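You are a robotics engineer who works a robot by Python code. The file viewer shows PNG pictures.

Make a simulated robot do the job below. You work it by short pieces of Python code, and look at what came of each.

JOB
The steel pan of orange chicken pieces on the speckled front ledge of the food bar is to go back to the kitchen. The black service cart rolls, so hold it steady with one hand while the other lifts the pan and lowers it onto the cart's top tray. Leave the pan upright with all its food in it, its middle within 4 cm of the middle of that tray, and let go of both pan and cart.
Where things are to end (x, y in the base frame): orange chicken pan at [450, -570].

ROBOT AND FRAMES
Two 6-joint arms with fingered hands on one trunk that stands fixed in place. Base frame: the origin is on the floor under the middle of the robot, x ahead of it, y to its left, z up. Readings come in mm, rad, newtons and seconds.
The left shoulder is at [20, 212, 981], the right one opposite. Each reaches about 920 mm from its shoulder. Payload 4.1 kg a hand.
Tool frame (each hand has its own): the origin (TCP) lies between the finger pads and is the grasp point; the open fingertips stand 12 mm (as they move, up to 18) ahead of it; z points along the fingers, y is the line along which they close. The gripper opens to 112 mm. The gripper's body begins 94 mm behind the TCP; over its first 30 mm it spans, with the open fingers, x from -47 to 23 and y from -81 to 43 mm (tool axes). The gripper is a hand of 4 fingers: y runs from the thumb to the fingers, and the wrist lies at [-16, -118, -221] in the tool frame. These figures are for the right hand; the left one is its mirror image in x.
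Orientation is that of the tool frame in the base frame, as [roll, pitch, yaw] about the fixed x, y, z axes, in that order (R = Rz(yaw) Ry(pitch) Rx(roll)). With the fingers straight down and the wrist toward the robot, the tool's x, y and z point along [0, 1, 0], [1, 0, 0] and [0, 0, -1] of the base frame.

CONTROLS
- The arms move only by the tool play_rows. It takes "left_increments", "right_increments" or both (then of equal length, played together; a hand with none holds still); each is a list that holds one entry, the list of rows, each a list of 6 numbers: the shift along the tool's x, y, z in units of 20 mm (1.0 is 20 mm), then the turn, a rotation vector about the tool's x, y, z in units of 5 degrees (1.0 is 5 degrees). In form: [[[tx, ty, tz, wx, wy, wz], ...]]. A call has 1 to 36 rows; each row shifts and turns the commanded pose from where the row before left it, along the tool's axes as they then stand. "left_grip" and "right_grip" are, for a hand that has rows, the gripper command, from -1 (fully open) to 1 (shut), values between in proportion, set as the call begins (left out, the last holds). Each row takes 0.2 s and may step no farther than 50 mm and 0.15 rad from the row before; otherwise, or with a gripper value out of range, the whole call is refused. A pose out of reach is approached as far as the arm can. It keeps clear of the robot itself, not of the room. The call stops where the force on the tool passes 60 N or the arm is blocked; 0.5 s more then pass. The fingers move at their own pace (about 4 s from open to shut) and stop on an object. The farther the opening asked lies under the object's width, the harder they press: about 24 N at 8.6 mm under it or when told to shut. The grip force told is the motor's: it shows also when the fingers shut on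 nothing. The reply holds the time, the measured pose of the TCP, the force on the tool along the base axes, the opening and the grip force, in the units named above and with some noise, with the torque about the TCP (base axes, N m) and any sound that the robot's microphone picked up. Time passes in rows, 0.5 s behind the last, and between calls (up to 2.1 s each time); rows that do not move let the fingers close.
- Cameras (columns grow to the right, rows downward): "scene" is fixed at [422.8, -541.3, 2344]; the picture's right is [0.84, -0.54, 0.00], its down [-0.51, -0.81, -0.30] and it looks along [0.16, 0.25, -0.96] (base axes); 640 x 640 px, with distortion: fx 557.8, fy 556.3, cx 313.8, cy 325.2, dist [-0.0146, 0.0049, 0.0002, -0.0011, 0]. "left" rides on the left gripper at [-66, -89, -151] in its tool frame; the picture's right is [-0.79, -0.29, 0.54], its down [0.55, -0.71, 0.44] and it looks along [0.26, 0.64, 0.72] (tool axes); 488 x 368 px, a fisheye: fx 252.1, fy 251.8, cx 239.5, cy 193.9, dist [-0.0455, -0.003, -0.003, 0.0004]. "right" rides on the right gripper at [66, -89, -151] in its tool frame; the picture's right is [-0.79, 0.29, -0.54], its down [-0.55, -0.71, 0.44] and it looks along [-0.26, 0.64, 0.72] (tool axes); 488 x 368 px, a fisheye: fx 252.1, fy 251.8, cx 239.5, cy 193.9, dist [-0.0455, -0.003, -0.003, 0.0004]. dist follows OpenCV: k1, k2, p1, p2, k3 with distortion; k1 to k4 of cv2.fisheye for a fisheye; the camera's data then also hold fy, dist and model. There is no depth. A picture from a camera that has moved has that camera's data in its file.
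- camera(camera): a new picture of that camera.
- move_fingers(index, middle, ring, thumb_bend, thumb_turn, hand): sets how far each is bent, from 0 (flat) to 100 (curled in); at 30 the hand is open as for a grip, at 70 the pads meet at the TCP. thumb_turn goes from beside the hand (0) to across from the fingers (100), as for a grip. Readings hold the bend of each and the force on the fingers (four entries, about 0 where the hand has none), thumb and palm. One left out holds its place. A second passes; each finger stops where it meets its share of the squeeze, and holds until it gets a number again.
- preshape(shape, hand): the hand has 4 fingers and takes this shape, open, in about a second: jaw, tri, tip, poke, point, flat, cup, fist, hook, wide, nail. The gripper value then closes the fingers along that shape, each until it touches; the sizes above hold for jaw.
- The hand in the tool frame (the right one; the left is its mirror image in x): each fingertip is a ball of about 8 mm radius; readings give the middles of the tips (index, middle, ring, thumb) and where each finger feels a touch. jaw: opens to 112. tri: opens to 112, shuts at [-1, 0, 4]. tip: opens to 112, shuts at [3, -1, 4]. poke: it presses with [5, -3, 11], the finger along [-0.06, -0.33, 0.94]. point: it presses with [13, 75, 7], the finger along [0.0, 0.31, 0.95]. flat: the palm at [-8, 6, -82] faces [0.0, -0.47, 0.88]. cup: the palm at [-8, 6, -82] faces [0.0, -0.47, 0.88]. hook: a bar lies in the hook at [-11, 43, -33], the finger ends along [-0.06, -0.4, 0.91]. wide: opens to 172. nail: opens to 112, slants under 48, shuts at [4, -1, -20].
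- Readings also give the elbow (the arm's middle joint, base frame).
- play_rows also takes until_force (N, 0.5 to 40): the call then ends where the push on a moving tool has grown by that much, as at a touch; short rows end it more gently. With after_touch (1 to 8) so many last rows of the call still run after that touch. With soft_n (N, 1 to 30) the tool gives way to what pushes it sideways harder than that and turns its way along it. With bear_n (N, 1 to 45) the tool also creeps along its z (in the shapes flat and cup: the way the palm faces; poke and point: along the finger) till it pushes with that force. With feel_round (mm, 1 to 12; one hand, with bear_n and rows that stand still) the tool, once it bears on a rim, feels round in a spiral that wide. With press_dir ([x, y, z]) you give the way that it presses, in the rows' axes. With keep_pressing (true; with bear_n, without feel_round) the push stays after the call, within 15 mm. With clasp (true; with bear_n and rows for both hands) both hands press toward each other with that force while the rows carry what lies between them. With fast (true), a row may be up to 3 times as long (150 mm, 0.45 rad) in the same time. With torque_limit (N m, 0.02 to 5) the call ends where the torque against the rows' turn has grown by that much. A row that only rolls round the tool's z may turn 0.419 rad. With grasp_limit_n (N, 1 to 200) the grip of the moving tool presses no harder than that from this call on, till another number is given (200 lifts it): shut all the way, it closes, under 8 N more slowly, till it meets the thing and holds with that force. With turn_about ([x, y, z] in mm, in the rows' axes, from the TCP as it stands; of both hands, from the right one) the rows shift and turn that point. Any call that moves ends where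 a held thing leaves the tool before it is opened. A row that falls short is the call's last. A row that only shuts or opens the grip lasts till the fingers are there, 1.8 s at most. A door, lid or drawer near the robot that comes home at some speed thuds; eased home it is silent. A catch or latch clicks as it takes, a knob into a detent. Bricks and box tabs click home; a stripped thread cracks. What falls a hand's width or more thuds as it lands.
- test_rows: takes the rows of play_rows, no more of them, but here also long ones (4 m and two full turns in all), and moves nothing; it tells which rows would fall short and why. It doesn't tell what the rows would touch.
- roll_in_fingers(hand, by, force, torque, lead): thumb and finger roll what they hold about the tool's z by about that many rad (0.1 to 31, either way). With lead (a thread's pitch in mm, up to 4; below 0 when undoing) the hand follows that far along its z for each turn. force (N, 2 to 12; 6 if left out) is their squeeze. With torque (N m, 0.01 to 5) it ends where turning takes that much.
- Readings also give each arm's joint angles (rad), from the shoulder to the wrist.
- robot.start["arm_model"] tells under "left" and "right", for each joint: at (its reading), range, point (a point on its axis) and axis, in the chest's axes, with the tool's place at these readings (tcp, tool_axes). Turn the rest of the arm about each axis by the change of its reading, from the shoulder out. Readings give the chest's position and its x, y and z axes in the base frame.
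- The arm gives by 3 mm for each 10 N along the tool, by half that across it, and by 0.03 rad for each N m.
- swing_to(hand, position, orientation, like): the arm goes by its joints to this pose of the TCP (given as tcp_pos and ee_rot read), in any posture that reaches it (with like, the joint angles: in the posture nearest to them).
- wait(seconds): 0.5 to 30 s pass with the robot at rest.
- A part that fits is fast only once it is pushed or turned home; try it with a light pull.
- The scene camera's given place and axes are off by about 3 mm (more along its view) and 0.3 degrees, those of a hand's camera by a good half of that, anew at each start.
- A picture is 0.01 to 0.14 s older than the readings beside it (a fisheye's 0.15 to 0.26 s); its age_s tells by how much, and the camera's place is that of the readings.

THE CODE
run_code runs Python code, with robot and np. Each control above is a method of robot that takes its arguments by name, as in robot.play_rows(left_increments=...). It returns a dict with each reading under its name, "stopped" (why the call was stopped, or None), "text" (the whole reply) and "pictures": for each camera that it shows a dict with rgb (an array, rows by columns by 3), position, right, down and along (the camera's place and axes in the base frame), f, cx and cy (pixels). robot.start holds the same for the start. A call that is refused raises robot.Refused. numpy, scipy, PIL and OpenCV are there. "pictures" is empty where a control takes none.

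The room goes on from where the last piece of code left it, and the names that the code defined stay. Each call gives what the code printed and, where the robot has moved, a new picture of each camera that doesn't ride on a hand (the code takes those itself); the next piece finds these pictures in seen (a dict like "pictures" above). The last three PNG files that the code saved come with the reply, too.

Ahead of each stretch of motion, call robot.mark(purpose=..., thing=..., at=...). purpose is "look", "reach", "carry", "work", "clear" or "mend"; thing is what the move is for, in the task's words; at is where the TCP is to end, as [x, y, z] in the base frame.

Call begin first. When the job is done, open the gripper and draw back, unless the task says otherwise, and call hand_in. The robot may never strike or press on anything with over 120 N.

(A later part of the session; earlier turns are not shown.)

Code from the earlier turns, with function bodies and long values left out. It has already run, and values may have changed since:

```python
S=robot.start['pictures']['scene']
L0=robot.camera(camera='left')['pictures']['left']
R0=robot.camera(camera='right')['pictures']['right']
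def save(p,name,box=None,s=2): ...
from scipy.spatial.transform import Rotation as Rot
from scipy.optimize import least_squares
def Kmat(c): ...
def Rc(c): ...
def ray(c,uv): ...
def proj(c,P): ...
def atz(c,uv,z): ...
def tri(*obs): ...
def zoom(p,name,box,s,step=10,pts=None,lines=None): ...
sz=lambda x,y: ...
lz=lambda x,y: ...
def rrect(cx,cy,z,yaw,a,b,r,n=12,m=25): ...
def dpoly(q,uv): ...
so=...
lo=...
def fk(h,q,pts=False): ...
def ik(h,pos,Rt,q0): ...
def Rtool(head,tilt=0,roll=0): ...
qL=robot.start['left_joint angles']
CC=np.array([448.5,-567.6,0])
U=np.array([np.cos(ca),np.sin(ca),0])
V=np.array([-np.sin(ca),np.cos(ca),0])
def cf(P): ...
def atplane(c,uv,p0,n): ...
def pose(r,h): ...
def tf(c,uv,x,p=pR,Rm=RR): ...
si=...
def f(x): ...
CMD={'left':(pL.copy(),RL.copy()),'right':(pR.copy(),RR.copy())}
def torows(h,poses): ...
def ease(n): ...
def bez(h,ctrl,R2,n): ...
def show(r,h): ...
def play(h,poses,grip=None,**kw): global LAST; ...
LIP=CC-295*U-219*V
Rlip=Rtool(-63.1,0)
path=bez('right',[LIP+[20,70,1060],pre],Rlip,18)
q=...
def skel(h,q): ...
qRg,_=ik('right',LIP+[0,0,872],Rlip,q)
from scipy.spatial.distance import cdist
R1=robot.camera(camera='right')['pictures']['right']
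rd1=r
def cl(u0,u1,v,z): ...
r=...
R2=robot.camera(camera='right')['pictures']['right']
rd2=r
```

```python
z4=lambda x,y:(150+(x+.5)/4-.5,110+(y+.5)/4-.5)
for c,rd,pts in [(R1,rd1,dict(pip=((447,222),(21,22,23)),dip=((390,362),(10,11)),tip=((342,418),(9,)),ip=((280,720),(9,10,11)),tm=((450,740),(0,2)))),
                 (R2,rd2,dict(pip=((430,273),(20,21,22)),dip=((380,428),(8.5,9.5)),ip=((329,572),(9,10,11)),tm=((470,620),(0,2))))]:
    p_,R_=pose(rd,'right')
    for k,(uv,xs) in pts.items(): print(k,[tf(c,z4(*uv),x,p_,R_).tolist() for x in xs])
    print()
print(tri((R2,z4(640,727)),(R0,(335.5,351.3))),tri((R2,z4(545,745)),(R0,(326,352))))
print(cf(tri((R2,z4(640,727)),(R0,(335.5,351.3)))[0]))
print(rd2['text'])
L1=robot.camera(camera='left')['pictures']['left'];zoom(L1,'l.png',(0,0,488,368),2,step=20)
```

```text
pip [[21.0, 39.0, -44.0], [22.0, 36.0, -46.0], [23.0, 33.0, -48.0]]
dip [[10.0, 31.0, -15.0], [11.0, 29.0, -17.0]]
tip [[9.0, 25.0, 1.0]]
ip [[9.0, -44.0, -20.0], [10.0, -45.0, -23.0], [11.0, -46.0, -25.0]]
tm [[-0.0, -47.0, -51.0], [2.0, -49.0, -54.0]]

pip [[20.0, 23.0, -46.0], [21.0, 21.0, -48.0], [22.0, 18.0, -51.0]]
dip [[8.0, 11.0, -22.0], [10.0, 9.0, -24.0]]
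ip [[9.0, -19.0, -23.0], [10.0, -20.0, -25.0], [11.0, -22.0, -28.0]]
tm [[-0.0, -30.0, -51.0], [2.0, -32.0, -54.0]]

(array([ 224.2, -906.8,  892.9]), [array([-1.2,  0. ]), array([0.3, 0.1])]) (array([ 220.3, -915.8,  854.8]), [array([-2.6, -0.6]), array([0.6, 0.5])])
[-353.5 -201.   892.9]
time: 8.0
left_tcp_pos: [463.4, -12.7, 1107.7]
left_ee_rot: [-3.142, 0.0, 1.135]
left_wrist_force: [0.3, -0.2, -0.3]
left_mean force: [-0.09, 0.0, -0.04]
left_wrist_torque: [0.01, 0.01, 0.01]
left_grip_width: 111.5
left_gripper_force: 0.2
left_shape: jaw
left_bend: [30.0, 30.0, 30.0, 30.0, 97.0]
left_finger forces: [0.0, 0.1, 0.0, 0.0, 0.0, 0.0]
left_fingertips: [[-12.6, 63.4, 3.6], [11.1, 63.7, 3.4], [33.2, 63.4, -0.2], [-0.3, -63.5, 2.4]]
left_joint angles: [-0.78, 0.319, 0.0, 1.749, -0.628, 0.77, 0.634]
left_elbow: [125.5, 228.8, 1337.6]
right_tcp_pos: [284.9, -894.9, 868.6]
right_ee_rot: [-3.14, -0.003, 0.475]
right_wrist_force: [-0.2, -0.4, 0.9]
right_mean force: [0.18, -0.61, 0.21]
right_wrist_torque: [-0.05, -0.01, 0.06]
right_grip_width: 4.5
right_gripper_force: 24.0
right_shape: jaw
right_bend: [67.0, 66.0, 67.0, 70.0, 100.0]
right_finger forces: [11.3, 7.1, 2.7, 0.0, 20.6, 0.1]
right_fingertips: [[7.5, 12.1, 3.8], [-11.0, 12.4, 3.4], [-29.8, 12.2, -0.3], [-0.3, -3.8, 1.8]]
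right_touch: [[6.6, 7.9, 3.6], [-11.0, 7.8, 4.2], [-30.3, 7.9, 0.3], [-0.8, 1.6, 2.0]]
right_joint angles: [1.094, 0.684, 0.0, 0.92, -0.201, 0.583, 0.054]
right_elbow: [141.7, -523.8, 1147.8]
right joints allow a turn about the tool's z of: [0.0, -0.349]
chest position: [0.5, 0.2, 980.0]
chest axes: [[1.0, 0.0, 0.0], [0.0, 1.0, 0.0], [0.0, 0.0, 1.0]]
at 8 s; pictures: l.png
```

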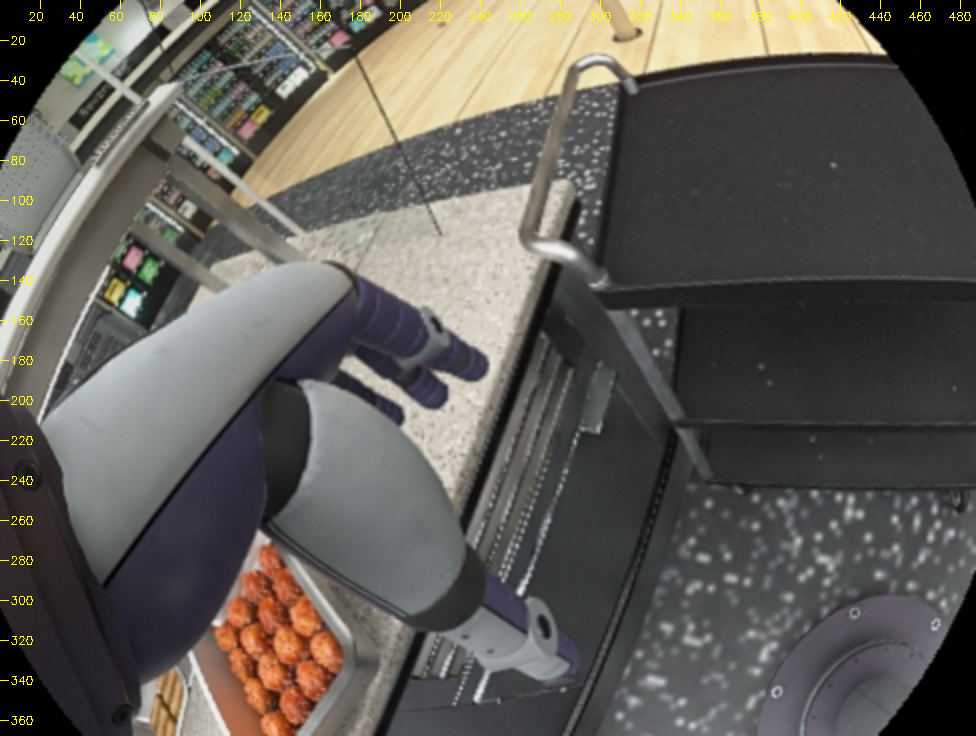

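```python
for c,rd,pts in [(R1,rd1,dict(mdip=((485,395),(-11,)),mtip=((420,465),(-11,)))),(R2,rd2,dict(mdip=((452,455),(-11,)),mpip=((540,345),(-11,))))]:
    p_,R_=pose(rd,'right')
    for k,(uv,xs) in pts.items(): print(k,[tf(c,z4(*uv),x,p_,R_).tolist() for x in xs])
PC=np.array([733,349.5,0]);pyaw=0.098
def panaxes(y): return np.array([np.cos(y),np.sin(y),0]),np.array([-np.sin(y),np.cos(y),0])
PX,PY=panaxes(pyaw)
Rg=Rot.from_rotvec(PX*np.radians(4)).as_matrix()@Rtool(np.degrees(pyaw),52)
thumb_w=PC-146*PX+[0,0,882]
Pg=thumb_w-Rg@np.array([0,-55,3]);print(Pg.round(1))
for t_ in [(-4,-19,-19),(11,-19,-19),(26,-19,-22)]:
    w=Pg+Rg@np.array(t_)-PC;print((w@PX).round(1),(w@PY).round(1),w[2].round(1))
Ppre=Pg-48*PX+[0,0,42]
qpre,e_=ik('left',Ppre,Rg,[.1,.5,0,2.3,0,-1.2,-.3]);print(qpre.round(2),e_)
print(ik('left',Pg,Rg,qpre))
tips=np.array(rd2['left_fingertips'])
for s in np.linspace(0,1,13):
    p_,R_,J=fk('left',np.array(qL)*(1-s)+qpre*s,1);T=p_+tips@R_.T
    print(round(s,2),p_.round(),'thumb pan',((T[3]-PC)@PX).round(),((T[3]-PC)@PY).round(),T[3][2].round(),'ring',((T[2]-PC)@PX).round(),((T[2]-PC)@PY).round(),T[2][2].round(),J[3].round(),J[5].round())
pp=[fk('left',np.array(qL)*(1-s)+qpre*s) for s in ease(18)]
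t=robot.test_rows(left_increments=torows('left',pp));print(t)
```

```text
mdip [[-11.0, 37.0, -16.0]]
mtip [[-11.0, 27.0, 2.0]]
mdip [[-11.0, 22.0, -13.0]]
mpip [[-11.0, 38.0, -34.0]]
[619.4 335.2 927.1]
-141.2 -6.9 923.5
-141.2 8.0 924.6
-143.5 22.9 927.5
[ 0.09  0.43  0.    2.39  0.01 -1.27 -0.42] 1.0647866660016503e-13
(array([ 0.12938055,  0.60399221,  0.        ,  2.22882135, -0.03153094, -1.2798651 , -0.40841135]), np.float64(1.8145323547465392e-13))
0.0 [ 463.  -12. 1107.] thumb pan -359.0 -301.0 1105.0 ring -232.0 -337.0 1107.0 [ 128.  229. 1338.] [ 363.   53. 1328.]
0.08 [ 480.  -13. 1084.] thumb pan -341.0 -302.0 1079.0 ring -217.0 -344.0 1085.0 [ 137.  234. 1335.] [ 381.   73. 1298.]
0.17 [ 496.  -11. 1064.] thumb pan -323.0 -300.0 1055.0 ring -200.0 -346.0 1067.0 [ 147.  240. 1331.] [ 394.   95. 1268.]
0.25 [ 513.   -4. 1047.] thumb pan -304.0 -295.0 1033.0 ring -183.0 -341.0 1054.0 [ 156.  247. 1327.] [ 404.  118. 1238.]
0.33 [ 530.    8. 1033.] thumb pan -285.0 -286.0 1014.0 ring -165.0 -330.0 1044.0 [ 165.  255. 1323.] [ 410.  143. 1208.]
0.42 [ 548.   26. 1021.] thumb pan -266.0 -272.0 997.0 ring -147.0 -311.0 1037.0 [ 173.  263. 1318.] [ 412.  167. 1179.]
0.5 [ 564.   51. 1011.] thumb pan -246.0 -253.0 981.0 ring -129.0 -283.0 1033.0 [ 180.  272. 1313.] [ 410.  192. 1151.]
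0.58 [ 579.   83. 1002.] thumb pan -227.0 -227.0 967.0 ring -113.0 -247.0 1029.0 [ 187.  282. 1308.] [ 404.  217. 1124.]
0.67 [591. 122. 994.] thumb pan -211.0 -194.0 955.0 ring -101.0 -202.0 1026.0 [ 193.  292. 1302.] [ 394.  240. 1098.]
0.75 [597. 168. 986.] thumb pan -198.0 -154.0 943.0 ring -94.0 -151.0 1024.0 [ 198.  303. 1297.] [ 381.  263. 1074.]
0.83 [597. 219. 980.] thumb pan -191.0 -108.0 933.0 ring -95.0 -95.0 1022.0 [ 202.  314. 1291.] [ 365.  284. 1052.]
0.92 [589. 274. 974.] thumb pan -191.0 -56.0 924.0 ring -105.0 -35.0 1021.0 [ 206.  326. 1284.] [ 346.  303. 1031.]
1.0 [572. 330. 969.] thumb pan -200.0 0.0 918.0 ring -124.0 26.0 1021.0 [ 208.  338. 1278.] [ 324.  320. 1013.]
{'stopped': None, 'text': 'every row is in reach\nleft fingertips at the last pose, as now bent (base frame): [[615.0, 320.0, 1015.0], [613.0, 343.0, 1017.0], [608.0, 365.0, 1021.0], [534.0, 331.0, 917.0]]', 'every row is in reach': '', 'left fingertips at the last pose, as now bent (base frame)': [[615.0, 320.0, 1015.0], [613.0, 343.0, 1017.0], [608.0, 365.0, 1021.0], [534.0, 331.0, 917.0]], 'pictures': {}}
at 8 s; pictures: scene
```

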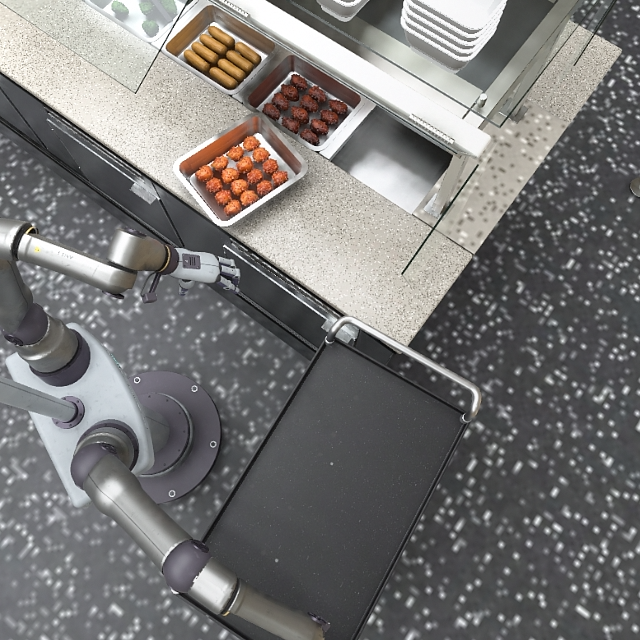

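```python
Ppre=Pg-62*PX+[0,0,45]
qpre,e_=ik('left',Ppre,Rg,qpre);print(qpre.round(2))
robot.mark(purpose='reach',thing='steel pan of orange chicken pieces',at=Pg.round().tolist())
r=robot.swing_to(hand='left',position=Ppre.tolist(),orientation=Rot.from_matrix(Rg).as_euler('xyz').tolist(),like=qpre.tolist())
show(r,'left');rd3=r;CMD['left']=(Ppre.copy(),Rg.copy());print(Ppre,Rot.from_matrix(Rg).as_euler('xyz'))
L2=robot.camera(camera='left')['pictures']['left']
zoom(L2,'l.png',(0,0,488,368),2,step=20,lines=[rrect(733,349.5,935,pyaw,163,135,41),rrect(733,349.5,870,pyaw,134,107,15)])
zoom(L2,'l2.png',(150,120,430,368),4)
```

```text
[ 0.09  0.4   0.    2.44  0.01 -1.29 -0.42]
stopped: None t 11.2
  left_tcp_pos [557.3, 327.6, 971.6]
  left_ee_rot [2.234, -0.065, 1.669]
  left_wrist_force [0.9, -0.7, 0.1]
  left_wrist_torque [0.03, -0.04, 0.02]
  left_grip_width 111.7
  left_gripper_force 0.0
  left_shape jaw
  left_bend [30.0, 30.0, 30.0, 30.0, 97.0]
  left_finger forces [0.1, 0.0, 0.1, 0.0, 0.1, 0.0]
  left_fingertips [[-12.6, 63.4, 3.6], [11.1, 63.7, 3.4], [33.2, 63.4, -0.2], [-0.3, -63.5, 2.4]]
  left_joint angles [0.087, 0.407, 0.0, 2.438, 0.014, -1.292, -0.417]
  left_elbow [200.3, 339.6, 1284.2]
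[557.65265062 329.09341249 972.07750121] [ 2.23402144 -0.06981317  1.66879633]
at 11 s; pictures: scene, l.png, l2.png
```

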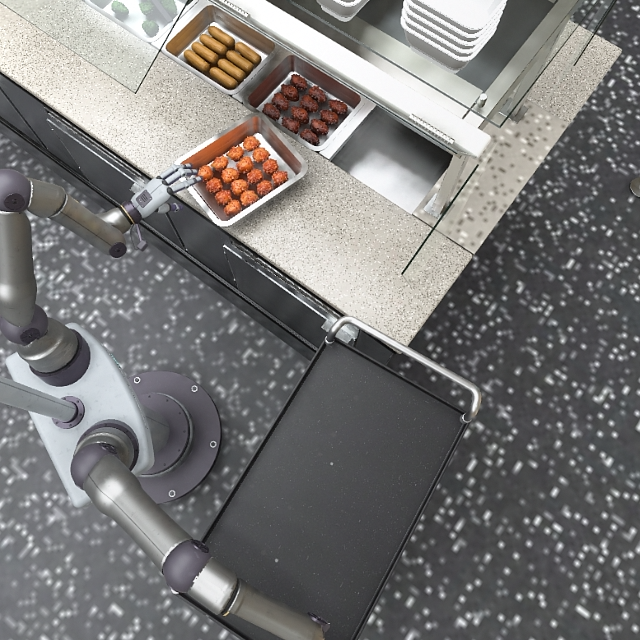

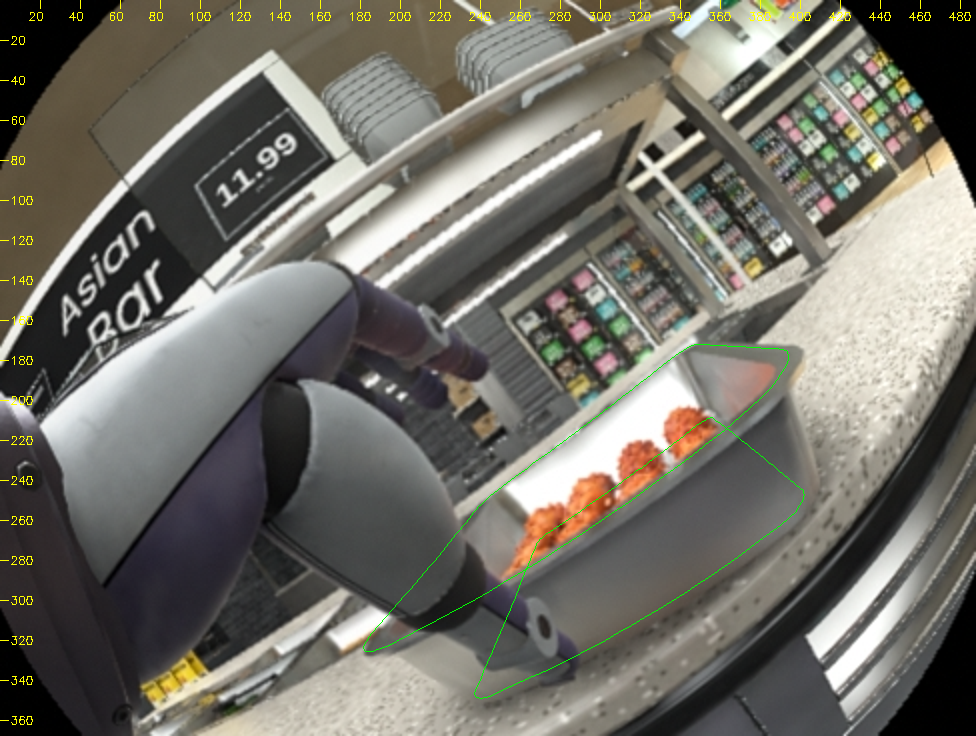

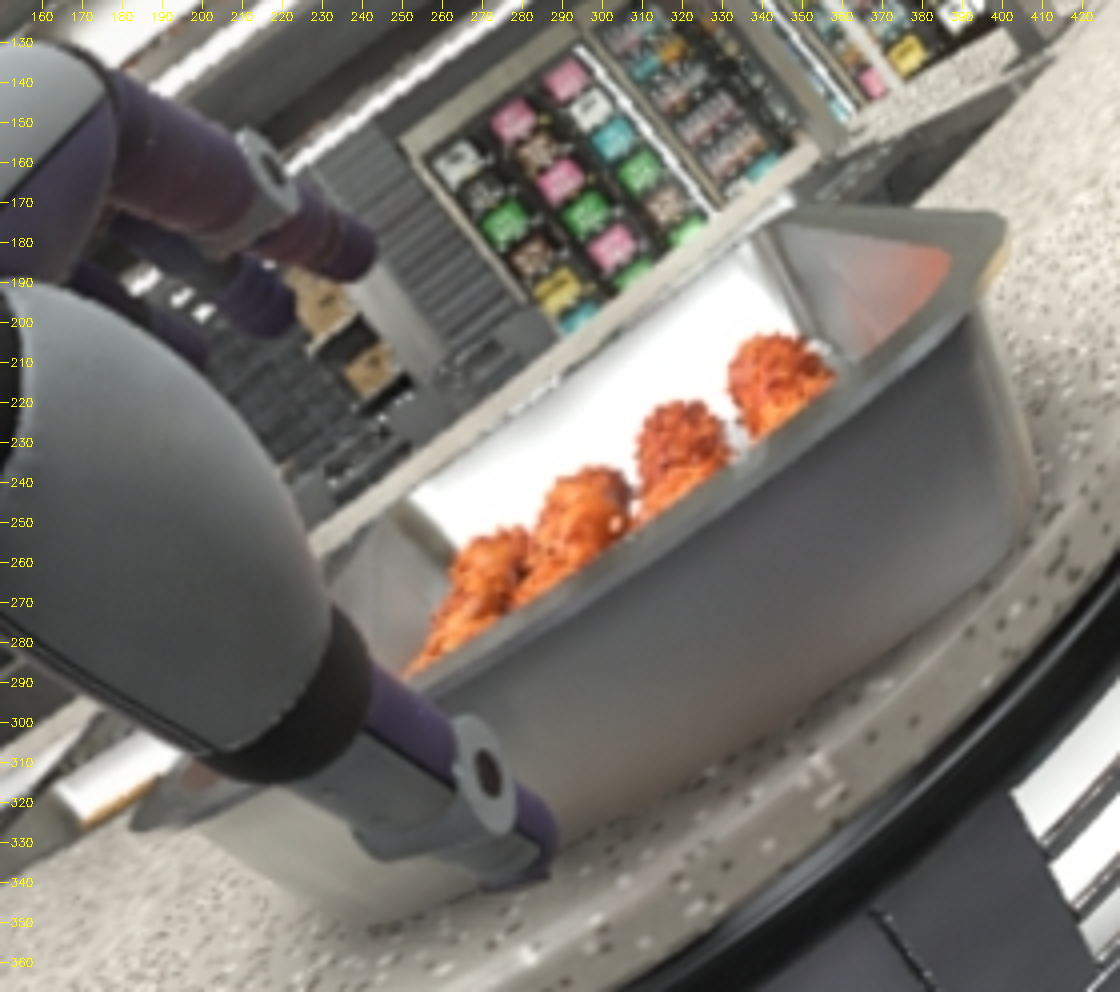

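```python
l4=lambda x,y:(150+(x+.5)/4-.5,120+(y+.5)/4-.5)
l2o=np.array([l4(*p) for p in [(132,826),(200,815),(270,785),(450,688),(600,590),(750,478),(880,380),(960,312),(1003,240),(995,214),(900,208),(800,200),(340,548)]])
l2i=np.array([l4(*p) for p in [(420,672),(520,608),(640,525),(730,460),(830,382),(920,305),(948,262),(900,242),(820,230)]])
def f(x):
    P=rrect(*x[:7]);Q=rrect(*x[:4],*x[7:10])
    return np.r_[dpoly(proj(S,P),so),dpoly(proj(L0,P),lo),dpoly(proj(L2,P),l2o),dpoly(proj(S,Q),si),dpoly(proj(L2,Q),l2i)]
r=least_squares(f,[733,349,935,.098,163,135,41,146,118,25],loss='soft_l1');print(r.x.round(3),r.fun.round(1));PF=r.x
PC=np.array([PF[0],PF[1],0]);pyaw=PF[3];PX,PY=panaxes(pyaw)
def pf(P): return np.array([(P-PC)@PX,(P-PC)@PY,P[2]]).round(1)
for p in [(400,918),(600,826),(700,772),(800,712),(900,642),(980,582)]:
    print([pf(atplane(L2,l4(*p),PC-a*PX,PX)) for a in (132,135,138)])
zoom(L2,'l2.png',(150,120,430,368),4,lines=[rrect(*PF[:7]),rrect(*PF[:4],*PF[7:10]),rrect(PF[0],PF[1],870,pyaw,135,107,15)])
```

```text
[732.828 348.71  931.784   0.113 164.9   138.365  43.945 146.505 122.068  26.352] [-0.6  0.6  0.8  0.2 -0.8 -0.6  0.5  0.3 -0.4  0.3  0.4 -0.7 -0.9 -0.9 -1.5 -2.4 -0.7 -0.4 -0.5 -1.1 -1.5 -1.  -0.5 -0.7 -0.5 -0.1 -0.1 -0.5 -0.9  1.6  0.8
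  0.6 -0.3 -0.5  0.8  1.8  1.3  0.1  0.9  1.9  1.1  0.6  1.   2.7  2.  -0.8  0.2 -0.3 -0.3 -0.4 -0.4  0.9  0.3  0.1 -0.2 -1.  -0.6 -1.8 -2.6 -2.5 -1.4 -0.1
  0.3  0.1 -0.2  0.4  0.1 -0.2 -0.1 -0.2  0.1  1.2  1.9  2.1]
[array([-132. ,   90.9,  864.7]), array([-135. ,   88.8,  866.4]), array([-138. ,   86.7,  868.1])]
[array([-132. ,   25.8,  863.5]), array([-135. ,   24.6,  865.3]), array([-138. ,   23.4,  867. ])]
[array([-132. ,   -3.8,  862.8]), array([-135. ,   -4.6,  864.6]), array([-138. ,   -5.5,  866.3])]
[array([-132. ,  -32.8,  862.1]), array([-135. ,  -33.2,  863.8]), array([-138. ,  -33.7,  865.6])]
[array([-132. ,  -62.5,  862. ]), array([-135. ,  -62.5,  863.8]), array([-138. ,  -62.5,  865.5])]
[array([-132. ,  -87. ,  861.5]), array([-135. ,  -86.7,  863.2]), array([-138. ,  -86.3,  865. ])]
at 11 s; pictures: l2.png
```

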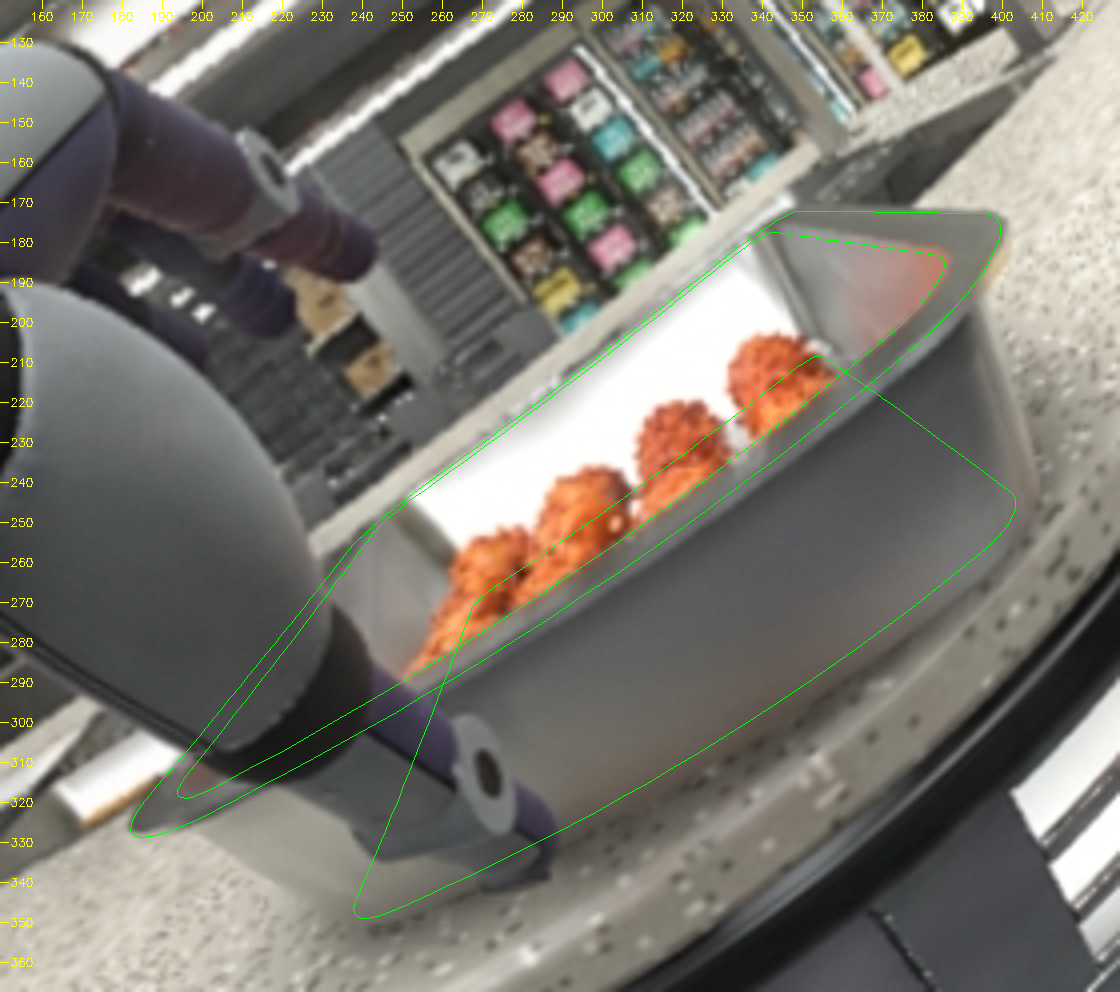

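```python
pyaw=0.107;PX,PY=panaxes(pyaw)
Rg=Rot.from_rotvec(PX*np.radians(4)).as_matrix()@Rtool(np.degrees(pyaw),52)
Pg=PC-151*PX+[0,0,881]-Rg@np.array([0,-55.5,3])
r=play('left',bez('left',[Pg-22*PX+[0,0,6],Pg],Rg,8),grip=-0.7)
def tipsw(r):
    p_,R_=pose(r,'left');return p_+np.array(r['left_fingertips'])@R_.T
print(Pg.round(1),[pf(t_).tolist() for t_ in tipsw(r)])
if not r['stopped'] and np.linalg.norm(r['left_wrist_force'])<6:
    r=robot.move_fingers(hand='left',index=74,middle=74,ring=74,thumb_turn=100);show(r,'left')
    print([pf(t_).tolist() for t_ in tipsw(r)])
rd4=r
L3=robot.camera(camera='left')['pictures']['left']
zoom(L3,'l2.png',(130,110,410,368),4)
```

```text
stopped: None t 13.2
  left_tcp_pos [613.1, 333.1, 927.1]
  left_ee_rot [2.239, -0.071, 1.677]
  left_wrist_force [-3.7, -1.0, 3.1]
  left_wrist_torque [-0.03, 0.3, 0.0]
  left_grip_width 94.0
  left_gripper_force 0.0
  left_shape jaw
  left_bend [36.0, 36.0, 36.0, 37.0, 98.0]
  left_finger forces [0.1, 0.0, 0.1, 0.0, 6.7, 0.0]
  left_fingertips [[-11.1, 55.5, 5.7], [10.7, 55.6, 4.0], [33.3, 56.3, 0.2], [0.9, -57.2, 2.8]]
Traceback (most recent call last):
  File "code16", line 5, in <module>
    r=play('left',bez('left',[Pg-22*PX+[0,0,6],Pg],Rg,8),grip=-0.7)
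  File "code8", line 29, in play
    show(r,h);return r
    ~~~~^^^^^
  File "code8", line 22, in show
    if k.startswith(h) or k not in robot.start and not k.startswith(('left','right')): print(' ',k,np.array(r[k]).tolist())
                                                                                                   ~~~~~~~~^^^^^^
ValueError: setting an array element with a sequence. The requested array has an inhomogeneous shape after 1 dimensions. The detected shape was (4,) + inhomogeneous part.
at 13 s; pictures: scene
```

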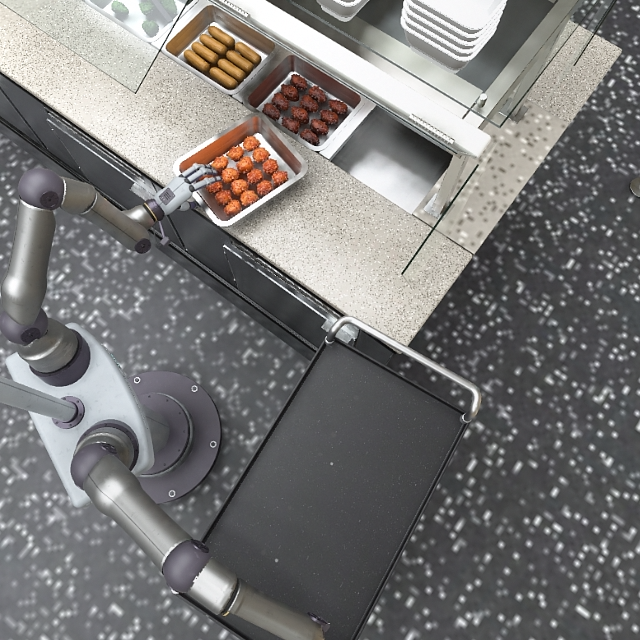

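```python
def show(r,h):
    print('stopped:',r['stopped'],'t',r['time'])
    for k in r:
        if k.startswith(h) or k not in robot.start and not k.startswith(('left','right')): print(' ',k,r[k])
def tipsw(r):
    p_,R_=pose(r,'left');return p_+np.array(r['left_fingertips'])@R_.T
def touchw(r):
    p_,R_=pose(r,'left');return [None if t is None or np.size(t)!=3 else p_+R_@np.array(t,float) for t in r.get('left_touch',[])]
r=LAST;show(r,'left')
print(Pg.round(1),[pf(t_).tolist() for t_ in tipsw(r)],[None if t is None else pf(t) for t in touchw(r)])
rr=robot.camera(camera='left');L3=rr['pictures']['left'];print(rr['text'][:600])
ls=[rrect(*PF[:7]),rrect(*PF[:4],*PF[7:10])]
zoom(L3,'l2.png',(150,110,488,368),3,lines=ls)
zoom(seen['scene'],'s.png',(150,90,330,250),5,lines=ls)
```

```text
stopped: None t 13.2
  left_tcp_pos [613.1, 333.1, 927.1]
  left_ee_rot [2.239, -0.071, 1.677]
  left_wrist_force [-3.7, -1.0, 3.1]
  left_wrist_torque [-0.03, 0.3, 0.0]
  left_grip_width 94.0
  left_gripper_force 0.0
  left_shape jaw
  left_bend [36.0, 36.0, 36.0, 37.0, 98.0]
  left_finger forces [0.1, 0.0, 0.1, 0.0, 6.7, 0.0]
  left_fingertips [[-11.1, 55.5, 5.7], [10.7, 55.6, 4.0], [33.3, 56.3, 0.2], [0.9, -57.2, 2.8]]
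  left_touch [None, None, None, [-4.3, -60.1, 9.9]]
  left_joint angles [0.119, 0.597, 0.0, 2.248, -0.009, -1.288, -0.415]
  left_elbow [257.6, 333.6, 1242.6]
  left joints allow a turn about the tool's z of [2.269, -3.316]
[614.7 332.8 926.5] [[-81.9, -16.7, 966.2], [-83.1, 5.0, 968.9], [-85.6, 27.3, 973.4], [-153.9, 1.5, 880.6]] [None, None, None, array([-150.2,   -3.2,  873.6])]
taken
at 13 s; pictures: l2.png, s.png
```

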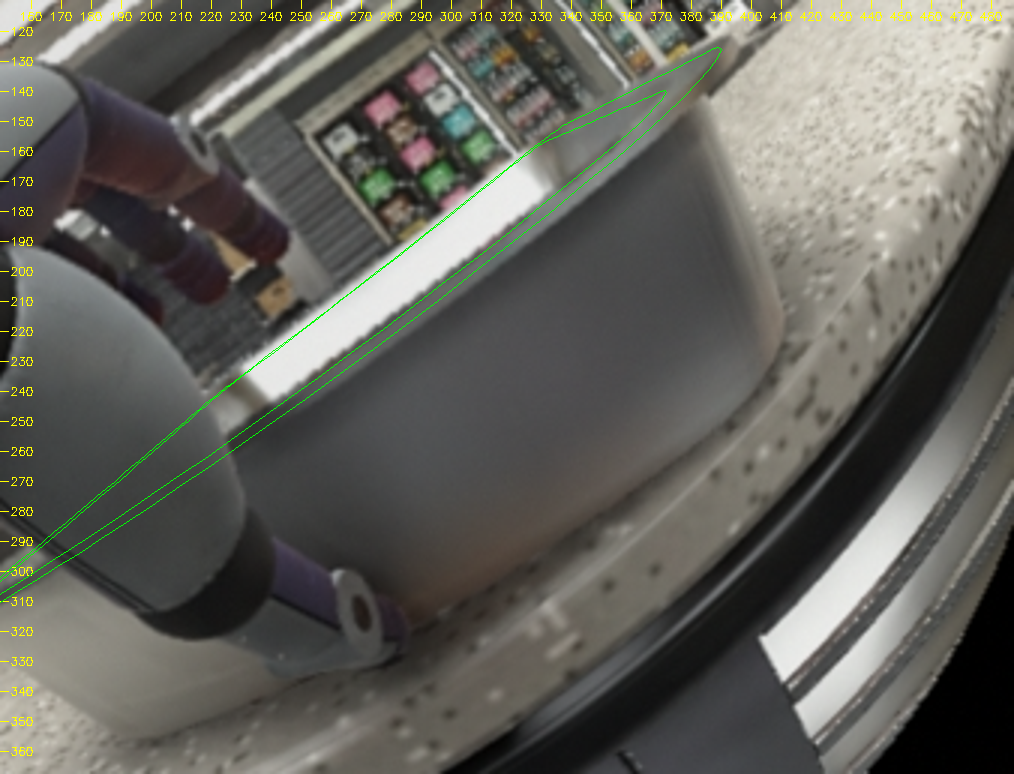

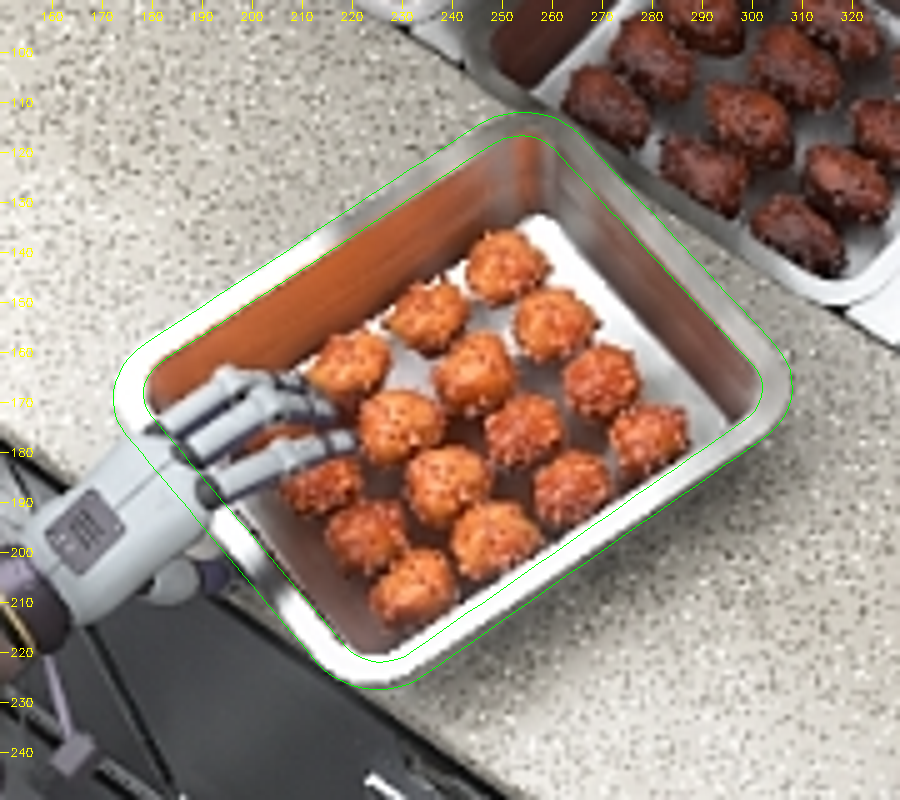

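```python
r=robot.move_fingers(hand='left',index=74,middle=74,ring=74);show(r,'left');rd4=r
print([pf(t_).tolist() for t_ in tipsw(r)],[None if t is None else pf(t) for t in touchw(r)])
L4=robot.camera(camera='left')['pictures']['left']
zoom(L4,'l2.png',(130,110,410,368),4)
```

```text
stopped: None t 14.4
  left_tcp_pos [613.3, 333.2, 926.9]
  left_ee_rot [2.241, -0.071, 1.678]
  left_wrist_force [-3.5, 0.3, 3.6]
  left_mean force [-3.49, -0.95, 3.11]
  left_wrist_torque [-0.06, 0.3, 0.01]
  left_grip_width 58.7
  left_gripper_force 2.9
  left_shape fingers
  left_bend [64.0, 59.0, 62.0, 39.0, 98.0]
  left_finger forces [0.0, 0.0, 0.0, 0.0, 6.6, 0.1]
  left_fingertips [[-6.1, 16.6, 4.9], [11.1, 23.1, 4.3], [31.0, 20.3, 0.1], [0.9, -57.2, 2.8]]
  left_touch [None, None, None, [-2.2, -59.2, 9.7]]
  left_joint angles [0.117, 0.597, 0.0, 2.246, -0.007, -1.288, -0.417]
  left_elbow [257.6, 333.6, 1242.6]
[[-106.3, -9.4, 936.4], [-102.8, 7.3, 943.1], [-107.8, 27.1, 944.9], [-153.8, 1.5, 880.5]] [None, None, None, array([-149.7,   -1.1,  874.5])]
at 14 s; pictures: scene, l2.png
```

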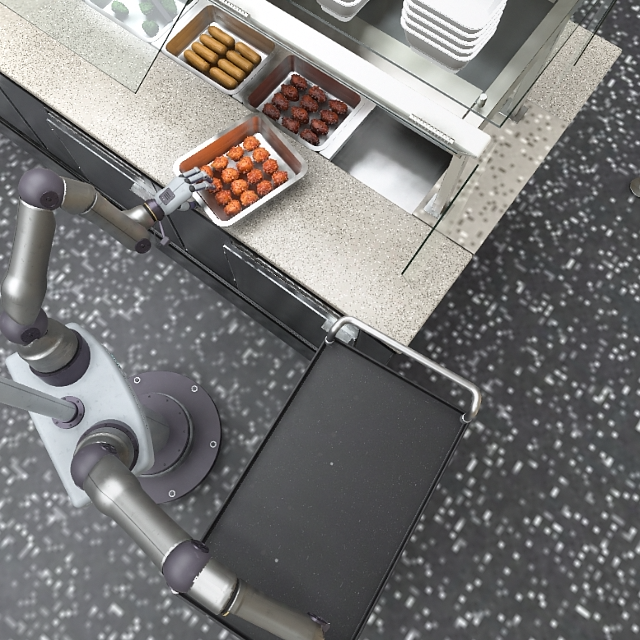

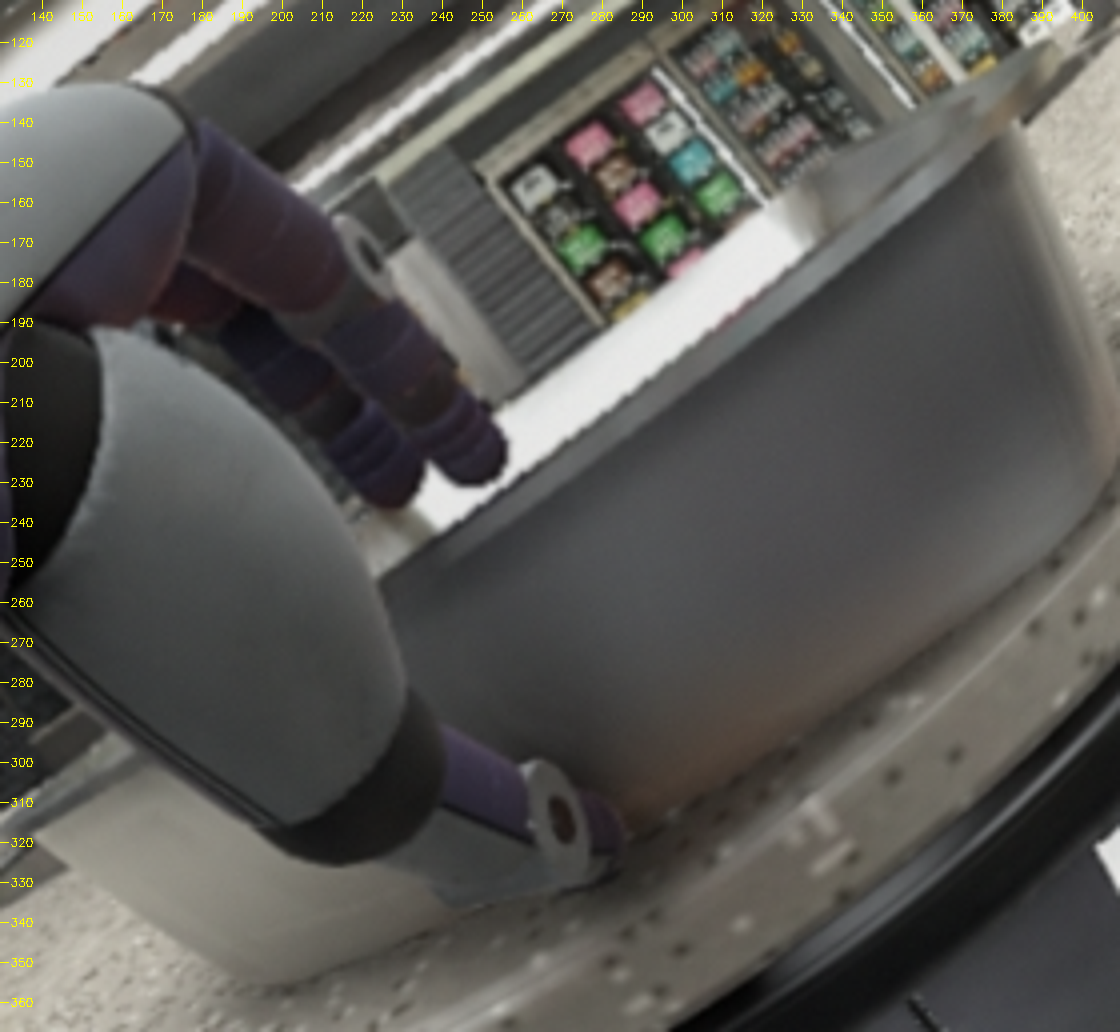

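```python
r=robot.wait(seconds=0.5);show(r,'left');rd4=r
print([pf(t_).tolist() for t_ in tipsw(r)],[None if t is None else pf(t) for t in touchw(r)])
L4=robot.camera(camera='left')['pictures']['left']
zoom(L4,'l2.png',(130,110,410,368),4)
```

```text
stopped: None t 14.9
  left_tcp_pos [613.3, 333.2, 926.8]
  left_ee_rot [2.241, -0.071, 1.678]
  left_wrist_force [-4.1, -1.0, 2.1]
  left_mean force [-3.68, -0.56, 3.0]
  left_wrist_torque [-0.05, 0.27, 0.04]
  left_grip_width 43.5
  left_gripper_force 3.2
  left_shape fingers
  left_bend [74.0, 71.0, 72.0, 39.0, 99.0]
  left_finger forces [0.0, 0.0, 0.0, 0.1, 6.5, 0.0]
  left_fingertips [[-6.8, 0.6, -0.5], [10.9, 7.6, 1.6], [28.2, 4.7, -2.3], [0.9, -57.2, 2.8]]
  left_touch [None, None, None, [-1.7, -58.1, 8.6]]
  left_joint angles [0.119, 0.597, 0.0, 2.246, -0.007, -1.288, -0.417]
  left_elbow [257.6, 333.6, 1242.6]
[[-120.5, -9.5, 927.1], [-114.5, 7.9, 932.5], [-119.4, 25.1, 933.9], [-153.8, 1.5, 880.4]] [None, None, None, array([-149.8,   -0.7,  875.9])]
at 15 s; pictures: scene, l2.png
```

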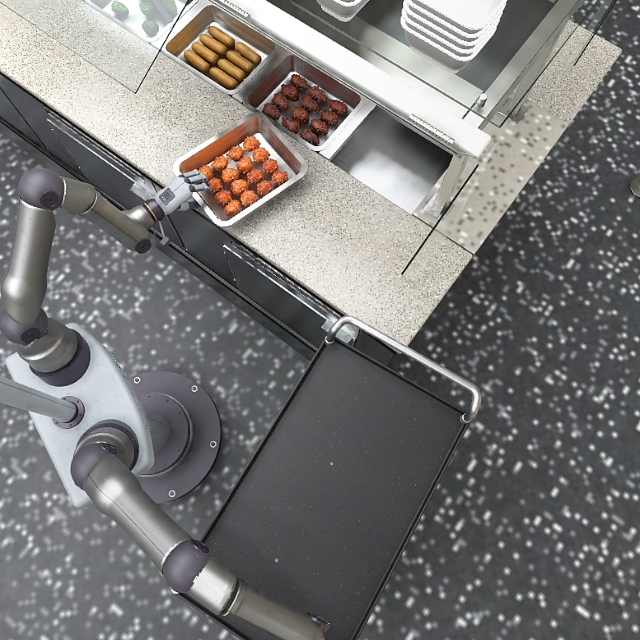

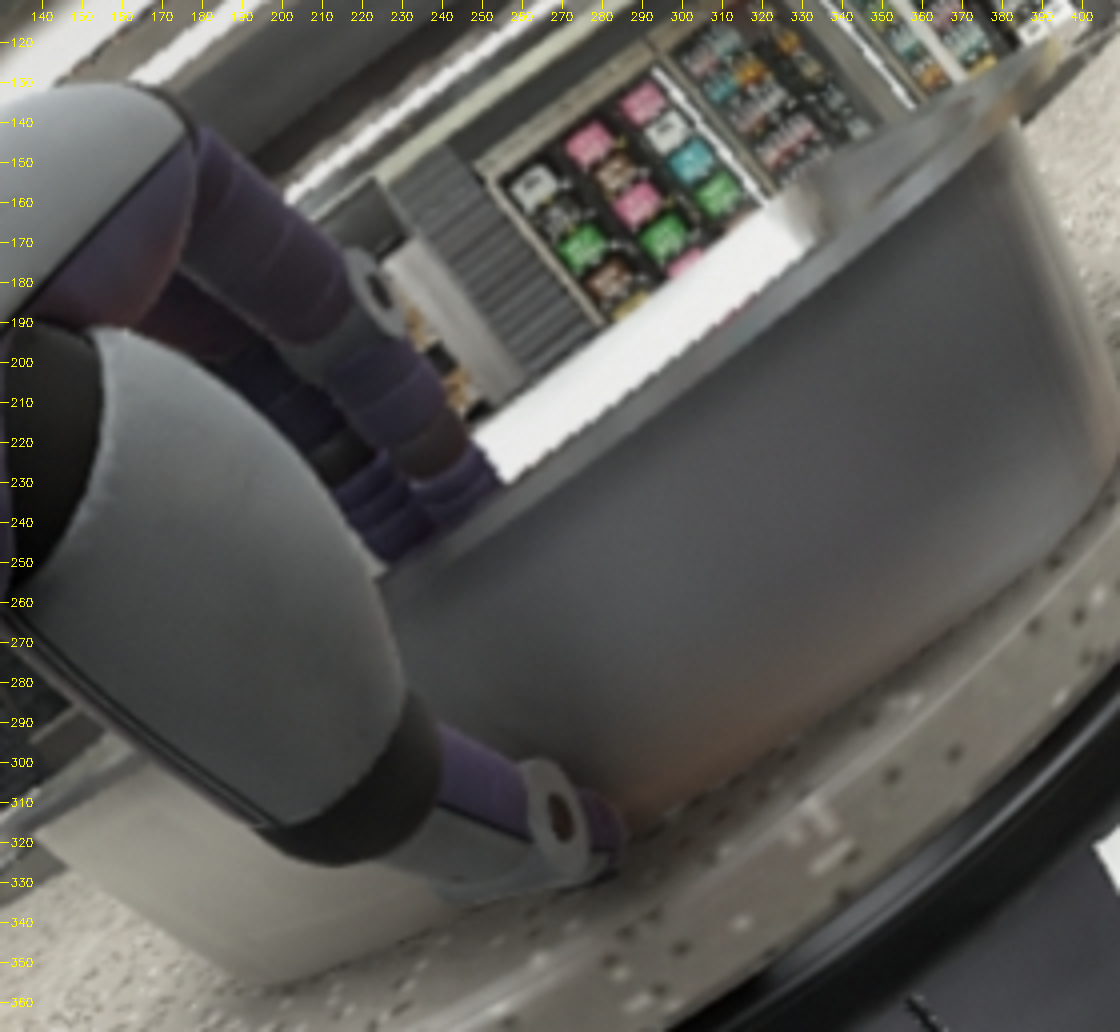

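```python
def brief(r):
    print('t',r['time'],r['stopped'],'F',r['left_wrist_force'],r.get('left_mean force'),'T',r['left_wrist_torque'],'bend',r['left_bend'],'ff',r['left_finger forces'],'g',r['left_gripper_force'])
    print('   tips',r['left_fingertips'],'touch',r.get('left_touch'))
    print('   pan-frame',[pf(t_).tolist() for t_ in tipsw(r)],[None if t is None else pf(t).tolist() for t in touchw(r)])
r=robot.move_fingers(hand='left',index=77,middle=77,ring=77,thumb_bend=44,thumb_turn=100);brief(r)
Pg2=Pg-2*PX+[0,0,-6]
r=play('left',bez('left',[Pg2],Rg,2));brief(r);rd5=r
L5=robot.camera(camera='left')['pictures']['left']
zoom(L5,'l2.png',(130,110,410,368),4)
```

```text
t 15.8 None F [-3.6, -1.2, -0.1] [-3.44, -0.23, -0.22] T [-0.01, 0.07, 0.0] bend [77.0, 77.0, 77.0, 55.0, 99.0] ff [0.0, 0.0, 0.0, 0.1, 3.0, 0.0] g 1.8
   tips [[-5.4, -4.8, -4.0], [11.4, -4.7, -5.7], [28.2, -5.7, -9.5], [-1.2, -43.5, 3.4]] touch [None, None, None, [-1.2, -37.3, 8.1]]
   pan-frame [[-124.1, -9.1, 923.7], [-125.4, 7.5, 926.1], [-129.0, 24.2, 928.8], [-142.3, -2.4, 889.2]] [None, None, None, [-134.8, -2.6, 891.1]]
stopped: None t 16.7
  left_tcp_pos [613.2, 331.2, 921.6]
  left_ee_rot [2.236, -0.072, 1.678]
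  left_wrist_force [-0.9, -0.8, 0.9]
  left_wrist_torque [0.02, 0.07, -0.02]
  left_grip_width 20.7
  left_gripper_force 1.6
  left_shape fingers
  left_bend [77.0, 77.0, 77.0, 55.0, 99.0]
  left_finger forces [0.1, 0.0, 0.7, 0.1, 2.2, 0.1]
  left_fingertips [[-5.4, -4.8, -4.0], [11.4, -4.7, -5.7], [27.7, -5.0, -8.6], [-1.5, -39.9, 3.0]]
  left_touch [None, None, [27.7, -9.8, -14.2], [-0.9, -35.5, 8.4]]
  left_joint angles [0.124, 0.614, 0.0, 2.253, -0.017, -1.316, -0.415]
  left_elbow [261.0, 339.5, 1234.9]
  left joints allow a turn about the tool's z of [2.269, -3.316]
t 16.7 None F [-0.9, -0.8, 0.9] None T [0.02, 0.07, -0.02] bend [77.0, 77.0, 77.0, 55.0, 99.0] ff [0.1, 0.0, 0.7, 0.1, 2.2, 0.1] g 1.6
   tips [[-5.4, -4.8, -4.0], [11.4, -4.7, -5.7], [27.7, -5.0, -8.6], [-1.5, -39.9, 3.0]] touch [None, None, [27.7, -9.8, -14.2], [-0.9, -35.5, 8.4]]
   pan-frame [[-126.9, -9.9, 919.9], [-128.2, 6.7, 922.2], [-130.7, 22.9, 925.0], [-143.1, -3.7, 888.3]] [None, None, [-138.0, 22.9, 924.6], [-136.1, -3.2, 888.5]]
at 17 s; pictures: scene, l2.png
```

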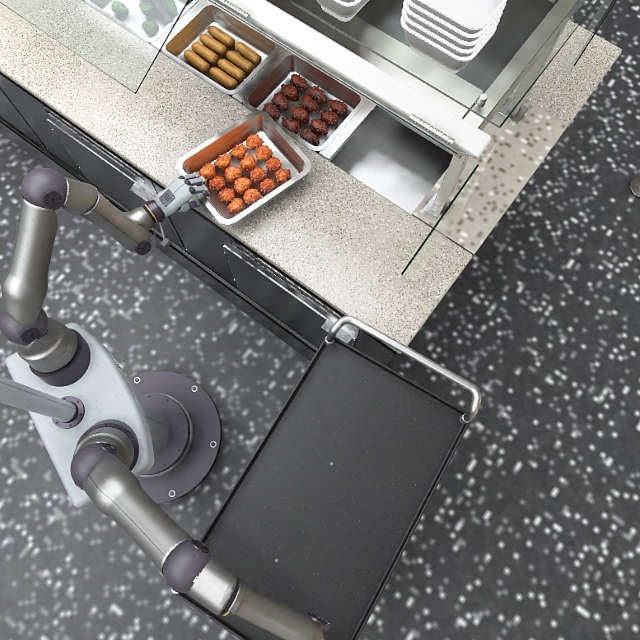

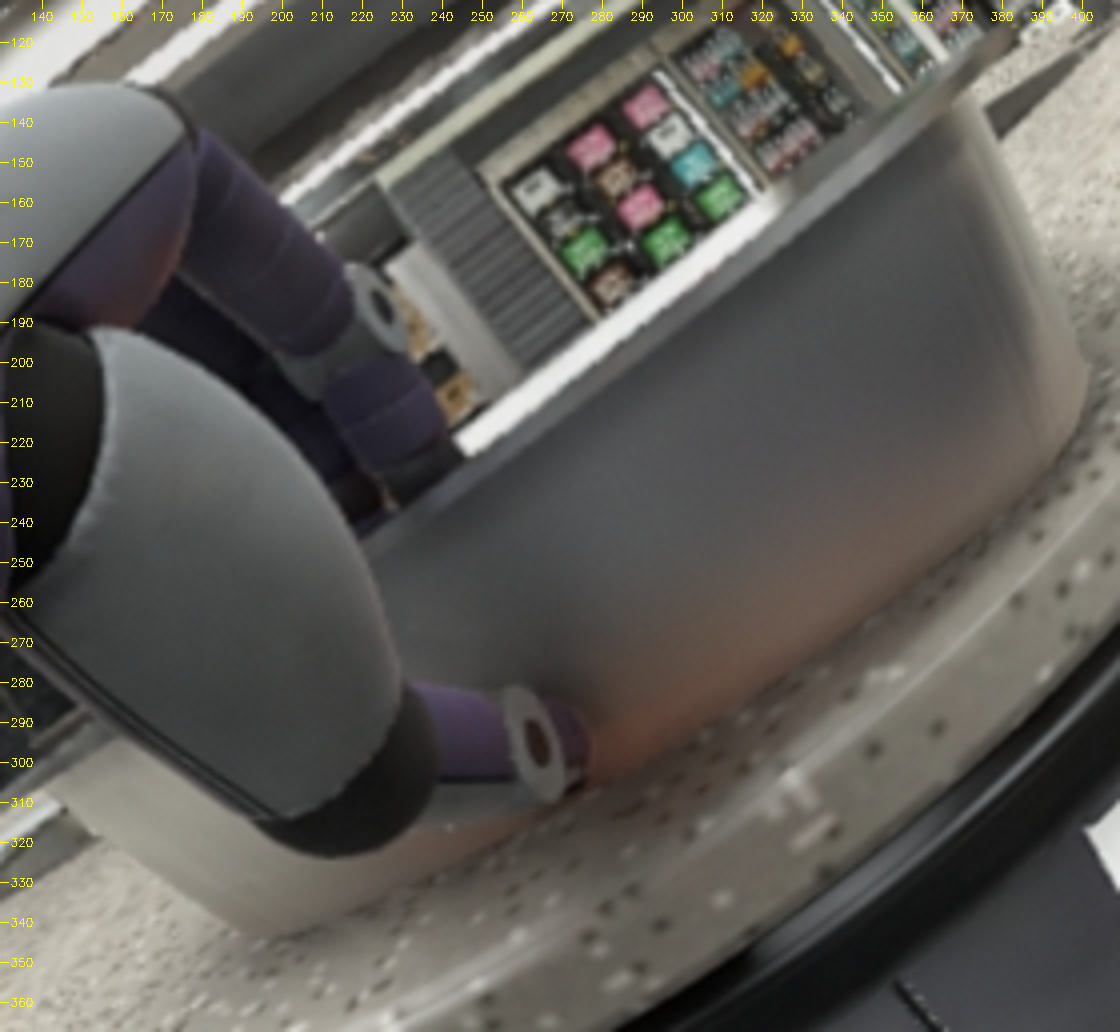

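```python
r=robot.move_fingers(hand='left',index=87,middle=86,ring=83);brief(r);rd6=r
L6=robot.camera(camera='left')['pictures']['left']
zoom(L6,'l2.png',(130,110,410,368),4)
```

```text
t 17.6 None F [4.7, -0.3, 3.3] [2.61, 0.81, 2.23] T [-0.02, 0.38, -0.14] bend [80.0, 80.0, 79.0, 55.0, 99.0] ff [4.4, 7.0, 4.2, 0.1, 10.2, 0.0] g 12.8
   tips [[-5.1, -10.1, -10.0], [11.5, -10.8, -10.5], [27.9, -9.2, -13.4], [-1.6, -42.4, 3.1]] touch [[-5.2, -15.7, -13.0], [10.6, -14.8, -14.6], [28.5, -13.3, -15.7], [-1.3, -37.9, 7.1]]
   pan-frame [[-134.6, -8.9, 919.5], [-135.3, 7.6, 920.5], [-136.5, 23.8, 924.7], [-144.4, -2.9, 886.4]] [[-140.4, -8.8, 917.0], [-141.0, 6.8, 919.8], [-140.8, 24.5, 923.0], [-138.4, -2.8, 887.5]]
at 18 s; pictures: scene, l2.png
```

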